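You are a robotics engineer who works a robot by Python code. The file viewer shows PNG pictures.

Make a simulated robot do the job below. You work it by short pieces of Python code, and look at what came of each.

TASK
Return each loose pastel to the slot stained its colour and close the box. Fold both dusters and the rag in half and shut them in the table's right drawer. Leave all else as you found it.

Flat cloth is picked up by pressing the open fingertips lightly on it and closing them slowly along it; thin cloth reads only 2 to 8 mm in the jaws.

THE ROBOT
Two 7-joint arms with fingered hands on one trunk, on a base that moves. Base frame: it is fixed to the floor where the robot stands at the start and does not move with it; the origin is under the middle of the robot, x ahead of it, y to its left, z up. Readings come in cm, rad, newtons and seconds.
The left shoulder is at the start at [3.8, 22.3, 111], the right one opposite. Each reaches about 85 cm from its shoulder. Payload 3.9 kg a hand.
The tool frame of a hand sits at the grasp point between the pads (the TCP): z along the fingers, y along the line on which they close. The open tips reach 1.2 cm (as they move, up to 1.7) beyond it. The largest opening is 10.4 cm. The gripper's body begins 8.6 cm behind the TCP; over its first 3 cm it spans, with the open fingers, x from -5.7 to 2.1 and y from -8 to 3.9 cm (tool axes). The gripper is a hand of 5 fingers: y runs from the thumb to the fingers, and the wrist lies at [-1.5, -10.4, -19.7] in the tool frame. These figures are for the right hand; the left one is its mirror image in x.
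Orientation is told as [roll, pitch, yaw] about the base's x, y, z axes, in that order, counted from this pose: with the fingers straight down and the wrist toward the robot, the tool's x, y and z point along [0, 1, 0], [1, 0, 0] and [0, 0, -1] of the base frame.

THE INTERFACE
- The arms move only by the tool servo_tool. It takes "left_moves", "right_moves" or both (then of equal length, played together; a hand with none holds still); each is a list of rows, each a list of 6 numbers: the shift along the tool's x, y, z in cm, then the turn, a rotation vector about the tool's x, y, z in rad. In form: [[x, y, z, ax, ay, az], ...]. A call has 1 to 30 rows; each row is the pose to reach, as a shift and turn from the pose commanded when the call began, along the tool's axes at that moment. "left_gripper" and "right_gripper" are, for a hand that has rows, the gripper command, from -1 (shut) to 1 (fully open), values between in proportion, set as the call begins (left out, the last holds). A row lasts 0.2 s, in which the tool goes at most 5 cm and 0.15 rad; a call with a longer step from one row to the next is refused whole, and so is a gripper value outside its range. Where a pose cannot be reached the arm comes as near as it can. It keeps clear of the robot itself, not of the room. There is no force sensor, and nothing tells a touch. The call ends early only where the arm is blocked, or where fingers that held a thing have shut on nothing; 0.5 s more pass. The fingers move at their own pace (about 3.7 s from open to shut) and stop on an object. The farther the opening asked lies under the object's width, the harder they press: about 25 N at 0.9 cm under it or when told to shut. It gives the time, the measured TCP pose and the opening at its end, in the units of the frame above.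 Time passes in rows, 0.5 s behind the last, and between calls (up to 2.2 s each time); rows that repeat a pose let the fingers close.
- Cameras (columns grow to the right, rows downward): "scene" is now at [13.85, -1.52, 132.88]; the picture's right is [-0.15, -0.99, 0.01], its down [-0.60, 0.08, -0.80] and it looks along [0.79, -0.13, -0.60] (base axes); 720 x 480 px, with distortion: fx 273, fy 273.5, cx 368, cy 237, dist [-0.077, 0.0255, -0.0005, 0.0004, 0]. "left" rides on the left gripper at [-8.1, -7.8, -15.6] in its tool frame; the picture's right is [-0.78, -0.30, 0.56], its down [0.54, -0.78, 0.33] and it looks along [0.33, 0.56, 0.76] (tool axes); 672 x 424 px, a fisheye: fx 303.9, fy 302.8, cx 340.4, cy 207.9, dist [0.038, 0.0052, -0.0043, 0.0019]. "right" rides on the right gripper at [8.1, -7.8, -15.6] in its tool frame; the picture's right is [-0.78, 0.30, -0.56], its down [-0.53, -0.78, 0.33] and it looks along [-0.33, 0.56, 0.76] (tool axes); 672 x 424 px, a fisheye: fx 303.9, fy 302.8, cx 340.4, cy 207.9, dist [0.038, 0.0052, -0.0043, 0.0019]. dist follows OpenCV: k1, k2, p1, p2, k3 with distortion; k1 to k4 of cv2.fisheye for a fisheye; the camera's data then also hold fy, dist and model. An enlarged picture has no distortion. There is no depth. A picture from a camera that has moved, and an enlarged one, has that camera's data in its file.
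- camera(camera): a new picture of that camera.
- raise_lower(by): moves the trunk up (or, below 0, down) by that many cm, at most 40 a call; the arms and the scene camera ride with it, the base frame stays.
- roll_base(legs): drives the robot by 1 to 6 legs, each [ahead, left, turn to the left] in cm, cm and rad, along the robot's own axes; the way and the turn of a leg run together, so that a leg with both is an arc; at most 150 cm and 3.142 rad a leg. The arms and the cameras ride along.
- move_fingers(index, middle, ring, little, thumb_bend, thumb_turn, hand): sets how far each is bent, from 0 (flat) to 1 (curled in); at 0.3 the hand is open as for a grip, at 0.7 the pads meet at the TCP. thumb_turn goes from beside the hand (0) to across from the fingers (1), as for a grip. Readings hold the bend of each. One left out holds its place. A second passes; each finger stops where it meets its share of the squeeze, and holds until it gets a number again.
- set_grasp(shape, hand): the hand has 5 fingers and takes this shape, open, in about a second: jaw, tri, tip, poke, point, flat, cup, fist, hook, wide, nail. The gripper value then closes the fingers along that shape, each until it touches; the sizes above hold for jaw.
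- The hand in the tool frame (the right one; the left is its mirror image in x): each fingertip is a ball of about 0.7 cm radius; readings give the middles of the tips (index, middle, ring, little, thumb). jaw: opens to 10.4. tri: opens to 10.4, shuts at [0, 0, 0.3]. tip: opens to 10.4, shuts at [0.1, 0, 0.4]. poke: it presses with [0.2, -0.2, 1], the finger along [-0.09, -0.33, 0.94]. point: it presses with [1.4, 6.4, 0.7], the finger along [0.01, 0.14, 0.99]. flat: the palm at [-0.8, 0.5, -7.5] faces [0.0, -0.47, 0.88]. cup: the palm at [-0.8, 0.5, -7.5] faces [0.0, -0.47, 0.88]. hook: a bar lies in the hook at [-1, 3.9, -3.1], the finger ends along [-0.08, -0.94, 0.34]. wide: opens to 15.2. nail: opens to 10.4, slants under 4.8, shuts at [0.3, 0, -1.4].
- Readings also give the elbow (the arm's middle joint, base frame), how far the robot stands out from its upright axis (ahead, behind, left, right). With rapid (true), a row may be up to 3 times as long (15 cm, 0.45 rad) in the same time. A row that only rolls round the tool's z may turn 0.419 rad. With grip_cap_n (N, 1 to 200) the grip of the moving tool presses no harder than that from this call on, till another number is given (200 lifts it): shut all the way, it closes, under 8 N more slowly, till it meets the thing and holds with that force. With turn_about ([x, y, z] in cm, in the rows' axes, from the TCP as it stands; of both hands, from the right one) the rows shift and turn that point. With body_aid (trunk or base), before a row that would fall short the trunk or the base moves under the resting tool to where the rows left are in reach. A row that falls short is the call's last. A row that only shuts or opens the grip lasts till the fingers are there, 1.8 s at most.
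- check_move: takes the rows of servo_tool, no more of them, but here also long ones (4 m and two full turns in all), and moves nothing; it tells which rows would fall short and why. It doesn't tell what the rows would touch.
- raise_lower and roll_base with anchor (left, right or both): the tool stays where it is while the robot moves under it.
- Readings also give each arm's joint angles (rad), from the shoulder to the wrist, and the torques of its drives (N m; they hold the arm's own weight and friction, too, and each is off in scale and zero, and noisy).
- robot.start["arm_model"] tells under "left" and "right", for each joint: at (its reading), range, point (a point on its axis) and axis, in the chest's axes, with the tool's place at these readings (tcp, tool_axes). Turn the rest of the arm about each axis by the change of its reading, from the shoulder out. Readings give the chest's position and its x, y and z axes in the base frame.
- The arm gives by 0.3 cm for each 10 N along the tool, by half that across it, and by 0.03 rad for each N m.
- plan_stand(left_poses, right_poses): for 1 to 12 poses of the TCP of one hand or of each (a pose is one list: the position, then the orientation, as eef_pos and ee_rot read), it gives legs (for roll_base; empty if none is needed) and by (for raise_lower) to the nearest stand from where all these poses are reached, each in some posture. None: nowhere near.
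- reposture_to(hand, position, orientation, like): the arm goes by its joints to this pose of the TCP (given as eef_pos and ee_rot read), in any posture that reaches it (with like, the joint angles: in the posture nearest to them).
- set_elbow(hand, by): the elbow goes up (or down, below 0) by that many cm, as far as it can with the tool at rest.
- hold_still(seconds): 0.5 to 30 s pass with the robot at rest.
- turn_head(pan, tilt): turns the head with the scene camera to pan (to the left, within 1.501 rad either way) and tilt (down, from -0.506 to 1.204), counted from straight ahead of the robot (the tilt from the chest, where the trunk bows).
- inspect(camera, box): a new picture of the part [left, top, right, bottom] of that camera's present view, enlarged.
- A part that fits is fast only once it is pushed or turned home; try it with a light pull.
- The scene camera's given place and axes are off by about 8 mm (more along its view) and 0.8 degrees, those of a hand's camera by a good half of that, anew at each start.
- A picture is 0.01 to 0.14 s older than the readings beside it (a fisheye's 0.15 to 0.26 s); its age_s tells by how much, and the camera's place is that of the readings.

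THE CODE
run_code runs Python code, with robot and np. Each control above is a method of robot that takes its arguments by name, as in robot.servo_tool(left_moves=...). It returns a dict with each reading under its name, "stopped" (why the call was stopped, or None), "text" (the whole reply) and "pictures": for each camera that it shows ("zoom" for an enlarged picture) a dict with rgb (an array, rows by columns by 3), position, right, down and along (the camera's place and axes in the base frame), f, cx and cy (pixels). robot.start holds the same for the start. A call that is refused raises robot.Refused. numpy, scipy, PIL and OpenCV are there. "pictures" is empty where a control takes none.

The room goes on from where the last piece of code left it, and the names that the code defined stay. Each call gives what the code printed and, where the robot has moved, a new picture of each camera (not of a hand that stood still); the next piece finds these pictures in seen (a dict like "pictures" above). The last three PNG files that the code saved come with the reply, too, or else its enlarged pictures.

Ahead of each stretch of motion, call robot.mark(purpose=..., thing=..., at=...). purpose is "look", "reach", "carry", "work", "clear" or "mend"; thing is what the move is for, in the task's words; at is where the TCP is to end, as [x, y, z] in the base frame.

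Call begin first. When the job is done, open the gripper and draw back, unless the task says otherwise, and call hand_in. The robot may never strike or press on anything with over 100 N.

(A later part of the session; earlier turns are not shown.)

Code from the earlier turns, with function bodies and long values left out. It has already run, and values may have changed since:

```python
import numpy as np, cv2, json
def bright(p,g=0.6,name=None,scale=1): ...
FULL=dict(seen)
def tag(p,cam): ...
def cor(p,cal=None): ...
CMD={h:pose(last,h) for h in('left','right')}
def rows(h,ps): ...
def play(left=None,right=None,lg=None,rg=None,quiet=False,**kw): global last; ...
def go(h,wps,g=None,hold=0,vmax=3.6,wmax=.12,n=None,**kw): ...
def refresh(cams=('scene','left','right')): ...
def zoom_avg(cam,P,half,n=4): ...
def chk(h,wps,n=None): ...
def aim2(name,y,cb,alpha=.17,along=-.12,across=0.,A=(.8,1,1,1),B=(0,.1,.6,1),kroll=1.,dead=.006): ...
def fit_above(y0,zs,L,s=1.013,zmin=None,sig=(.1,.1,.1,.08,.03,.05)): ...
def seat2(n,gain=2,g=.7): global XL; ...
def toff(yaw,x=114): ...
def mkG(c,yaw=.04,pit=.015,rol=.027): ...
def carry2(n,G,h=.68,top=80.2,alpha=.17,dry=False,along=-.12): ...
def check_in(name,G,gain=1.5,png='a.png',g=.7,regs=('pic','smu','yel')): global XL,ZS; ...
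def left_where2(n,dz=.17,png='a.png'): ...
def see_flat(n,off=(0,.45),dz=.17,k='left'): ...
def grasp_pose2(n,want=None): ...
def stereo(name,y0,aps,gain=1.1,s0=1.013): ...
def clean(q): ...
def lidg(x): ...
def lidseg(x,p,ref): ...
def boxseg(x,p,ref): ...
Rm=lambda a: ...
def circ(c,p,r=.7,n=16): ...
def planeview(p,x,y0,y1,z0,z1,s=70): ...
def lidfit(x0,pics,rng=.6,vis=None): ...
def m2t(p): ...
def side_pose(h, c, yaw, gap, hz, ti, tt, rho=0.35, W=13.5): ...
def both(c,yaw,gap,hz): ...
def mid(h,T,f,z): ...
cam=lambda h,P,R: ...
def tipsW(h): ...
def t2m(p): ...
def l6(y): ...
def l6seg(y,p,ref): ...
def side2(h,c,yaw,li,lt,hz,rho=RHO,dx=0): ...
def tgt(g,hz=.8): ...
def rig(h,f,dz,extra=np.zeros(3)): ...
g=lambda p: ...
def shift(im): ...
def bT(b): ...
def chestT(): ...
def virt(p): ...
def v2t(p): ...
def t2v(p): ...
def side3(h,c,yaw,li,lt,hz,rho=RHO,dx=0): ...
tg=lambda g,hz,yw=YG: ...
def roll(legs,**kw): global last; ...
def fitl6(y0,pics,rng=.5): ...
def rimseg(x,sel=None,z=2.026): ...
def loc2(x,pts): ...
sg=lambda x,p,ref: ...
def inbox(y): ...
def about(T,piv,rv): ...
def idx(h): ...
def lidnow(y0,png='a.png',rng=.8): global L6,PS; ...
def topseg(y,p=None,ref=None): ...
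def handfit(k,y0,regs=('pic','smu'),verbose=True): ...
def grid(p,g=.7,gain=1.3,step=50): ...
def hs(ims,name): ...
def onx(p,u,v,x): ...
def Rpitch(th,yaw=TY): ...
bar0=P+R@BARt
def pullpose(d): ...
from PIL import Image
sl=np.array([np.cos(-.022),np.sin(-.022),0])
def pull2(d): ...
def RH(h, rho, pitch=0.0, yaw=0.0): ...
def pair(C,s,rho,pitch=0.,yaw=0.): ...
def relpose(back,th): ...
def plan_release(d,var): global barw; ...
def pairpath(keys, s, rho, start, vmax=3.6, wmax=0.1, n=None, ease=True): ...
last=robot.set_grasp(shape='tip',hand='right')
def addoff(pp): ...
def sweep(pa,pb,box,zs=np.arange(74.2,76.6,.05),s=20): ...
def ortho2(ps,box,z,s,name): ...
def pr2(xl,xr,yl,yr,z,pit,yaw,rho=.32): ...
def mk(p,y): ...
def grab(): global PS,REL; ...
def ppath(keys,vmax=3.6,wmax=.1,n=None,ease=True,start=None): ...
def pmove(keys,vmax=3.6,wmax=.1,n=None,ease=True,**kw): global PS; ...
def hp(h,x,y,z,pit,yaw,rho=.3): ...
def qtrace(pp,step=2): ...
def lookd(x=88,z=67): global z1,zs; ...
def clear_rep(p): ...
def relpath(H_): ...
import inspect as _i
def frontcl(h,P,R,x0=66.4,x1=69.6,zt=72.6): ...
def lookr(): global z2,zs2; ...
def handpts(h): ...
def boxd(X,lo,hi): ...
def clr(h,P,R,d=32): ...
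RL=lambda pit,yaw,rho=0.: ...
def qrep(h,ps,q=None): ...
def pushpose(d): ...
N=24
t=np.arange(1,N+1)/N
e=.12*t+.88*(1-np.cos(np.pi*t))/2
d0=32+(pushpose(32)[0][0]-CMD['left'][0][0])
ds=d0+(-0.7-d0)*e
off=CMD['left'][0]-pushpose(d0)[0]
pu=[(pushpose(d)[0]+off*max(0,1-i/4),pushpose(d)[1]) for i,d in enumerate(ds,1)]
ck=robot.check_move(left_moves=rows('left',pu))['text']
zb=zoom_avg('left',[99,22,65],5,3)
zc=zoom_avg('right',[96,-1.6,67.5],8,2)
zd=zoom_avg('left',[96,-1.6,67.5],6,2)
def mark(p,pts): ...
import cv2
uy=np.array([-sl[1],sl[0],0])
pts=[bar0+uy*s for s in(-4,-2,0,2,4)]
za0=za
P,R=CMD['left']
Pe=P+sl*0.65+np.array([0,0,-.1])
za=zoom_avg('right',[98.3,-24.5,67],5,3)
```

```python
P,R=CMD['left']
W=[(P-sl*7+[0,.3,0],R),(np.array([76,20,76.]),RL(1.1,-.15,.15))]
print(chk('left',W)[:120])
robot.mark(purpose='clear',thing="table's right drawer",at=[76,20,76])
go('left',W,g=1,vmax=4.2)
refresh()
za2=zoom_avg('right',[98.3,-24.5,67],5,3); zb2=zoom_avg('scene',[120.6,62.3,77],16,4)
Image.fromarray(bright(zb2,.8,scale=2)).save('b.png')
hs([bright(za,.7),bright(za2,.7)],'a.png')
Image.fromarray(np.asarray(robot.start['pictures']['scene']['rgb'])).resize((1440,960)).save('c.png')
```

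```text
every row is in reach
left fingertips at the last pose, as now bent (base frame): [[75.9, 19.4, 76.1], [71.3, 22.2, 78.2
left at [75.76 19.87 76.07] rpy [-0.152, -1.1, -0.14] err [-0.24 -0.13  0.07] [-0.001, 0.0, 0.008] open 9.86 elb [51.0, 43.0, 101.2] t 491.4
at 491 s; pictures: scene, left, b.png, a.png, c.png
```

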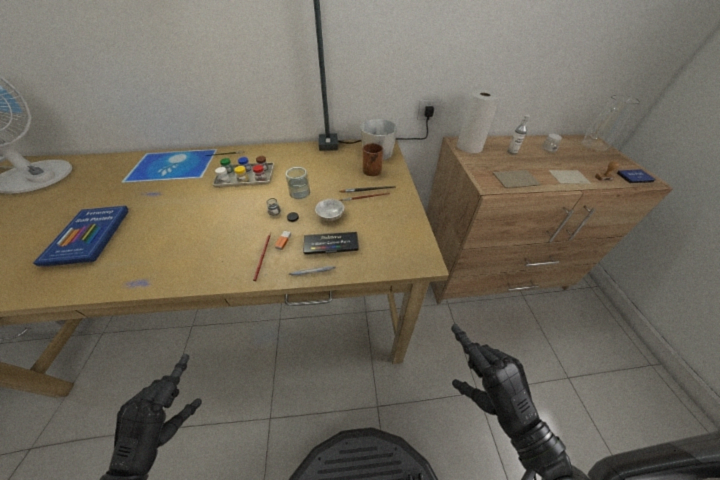

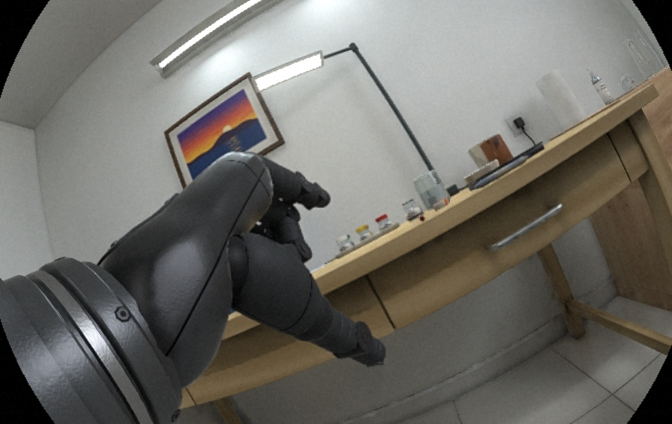

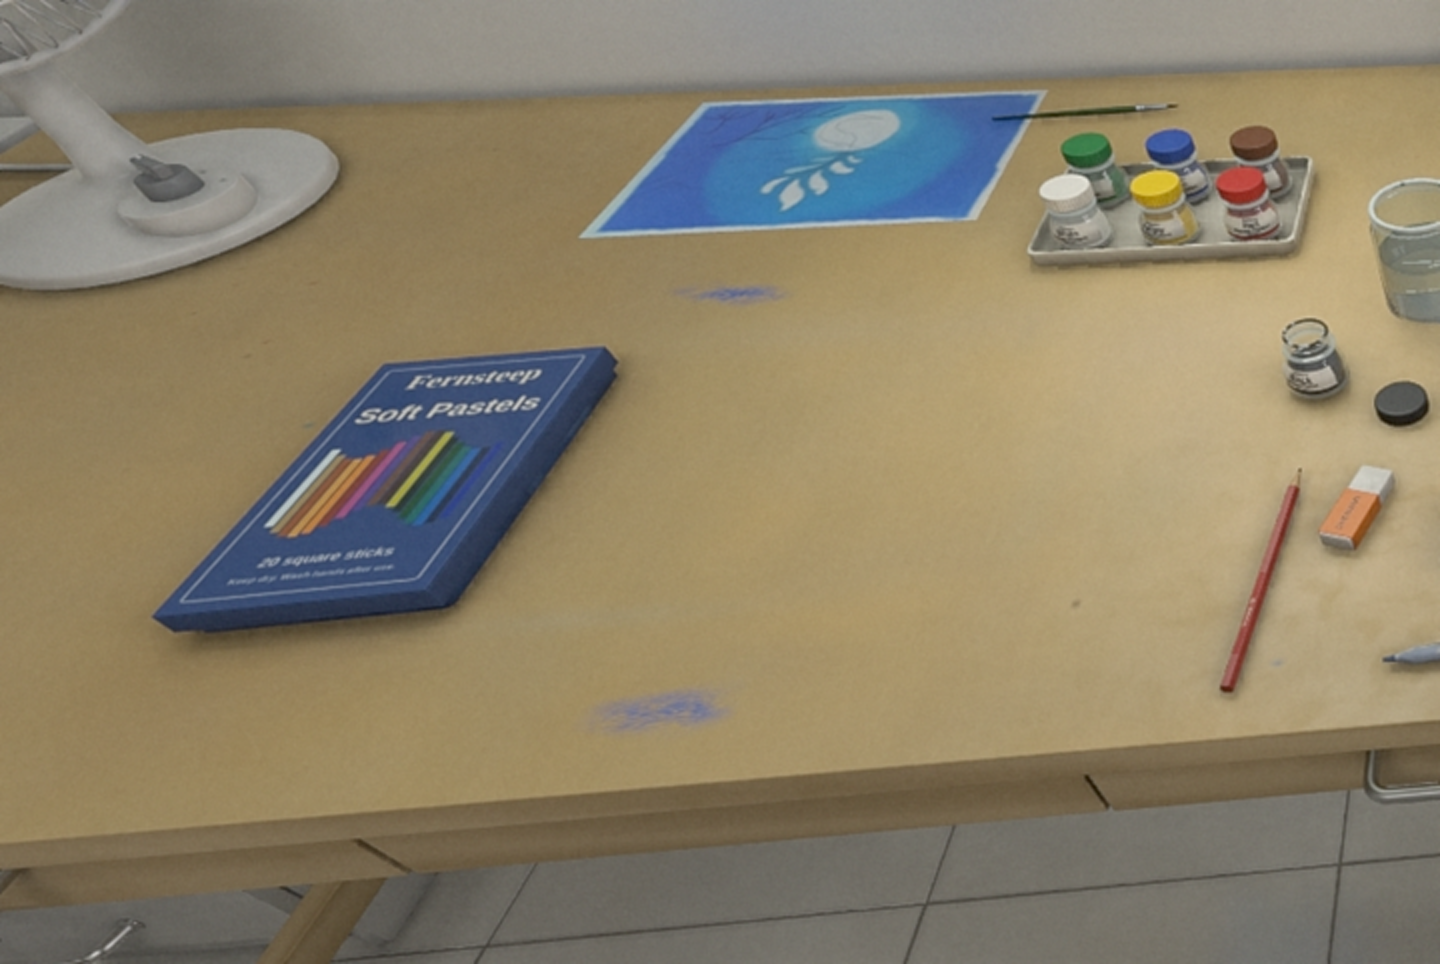

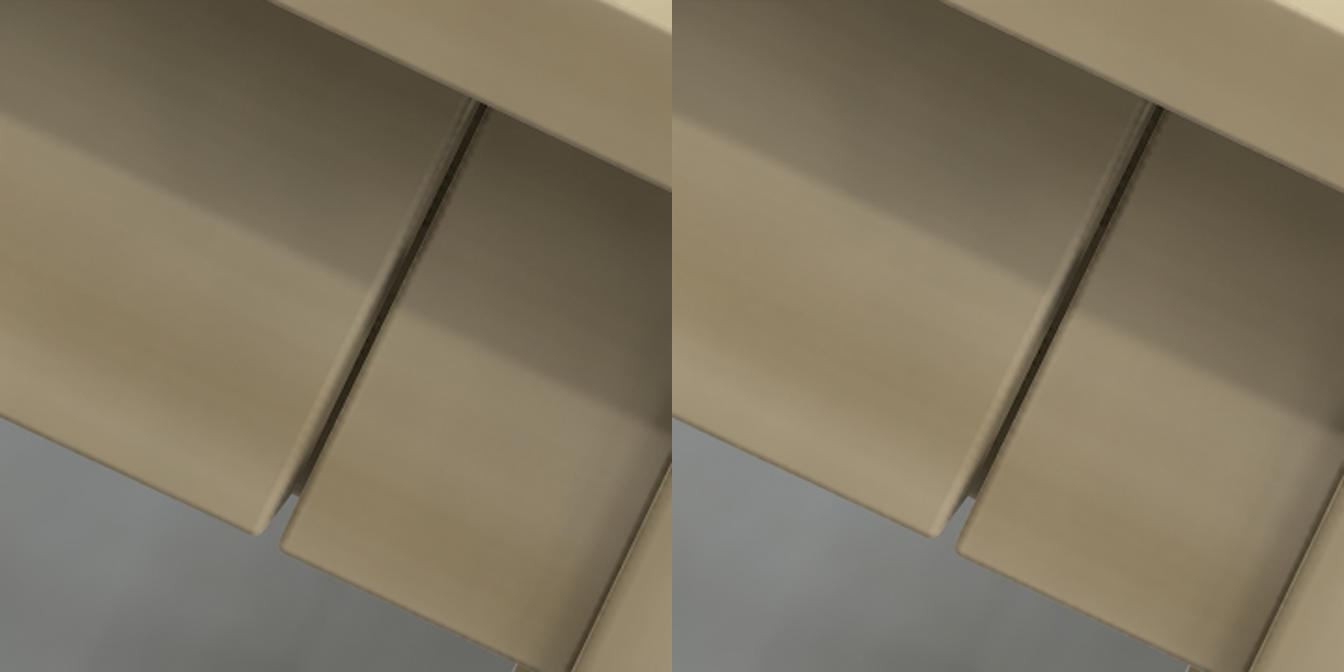

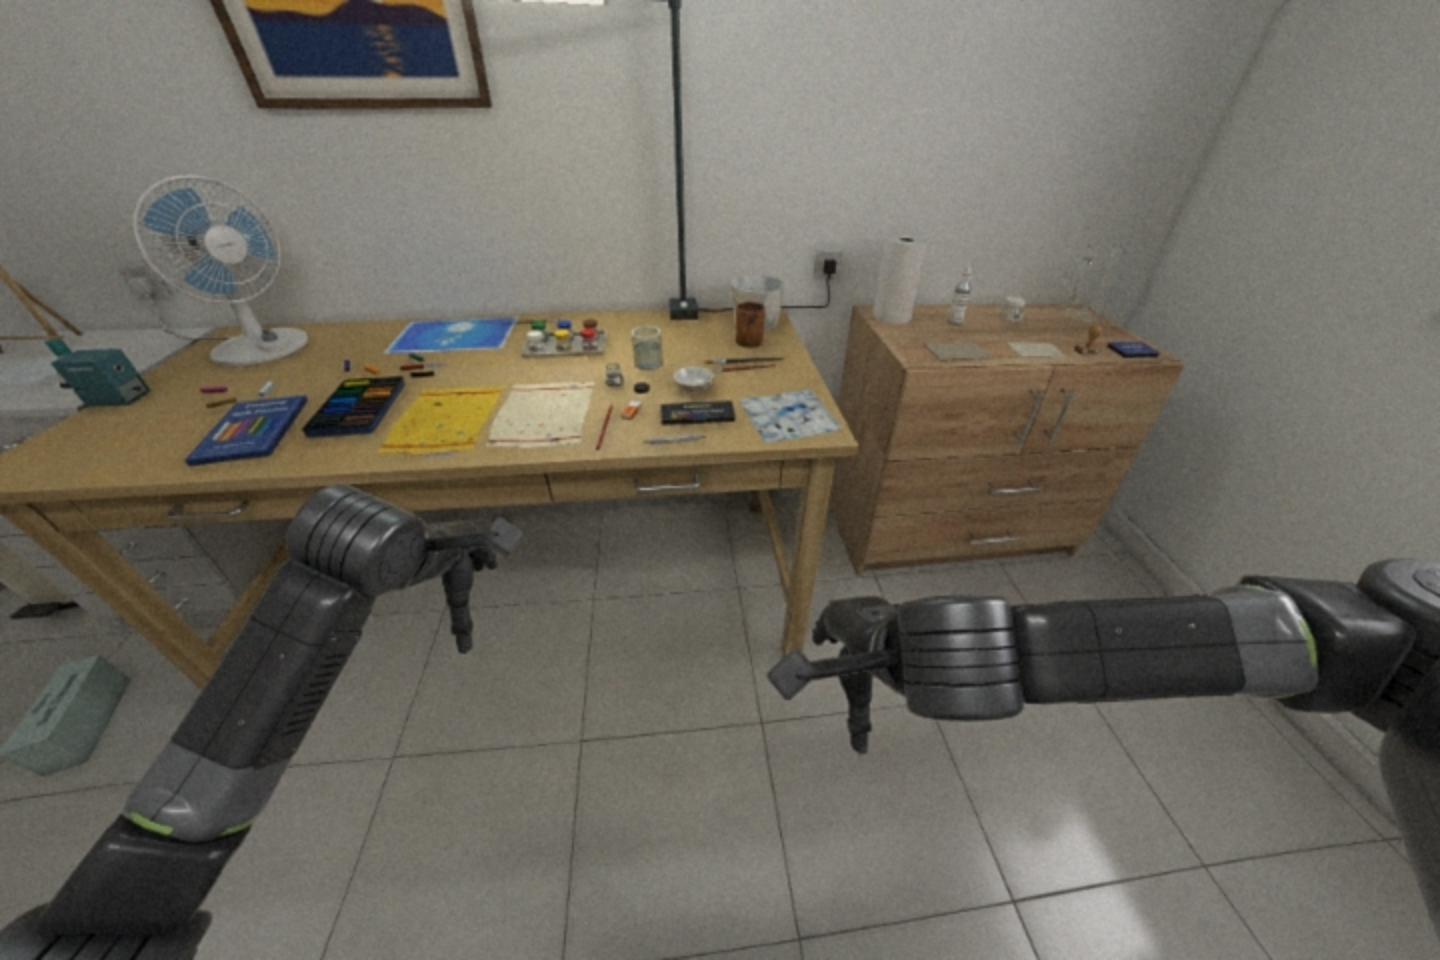

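```python
s0=tag(dict(robot.start['pictures']['scene']),'scene')
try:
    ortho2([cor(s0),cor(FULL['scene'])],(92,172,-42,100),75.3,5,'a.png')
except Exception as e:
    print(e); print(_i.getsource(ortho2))
```

```text
at 491 s; pictures: a.png
```

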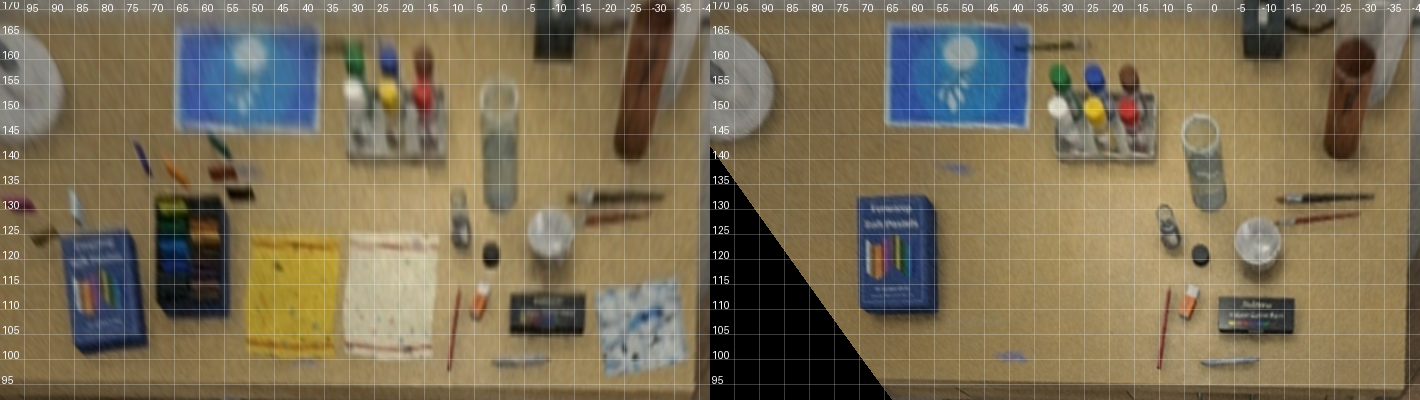

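Request:
hand_in()

```text
Handed in.
```

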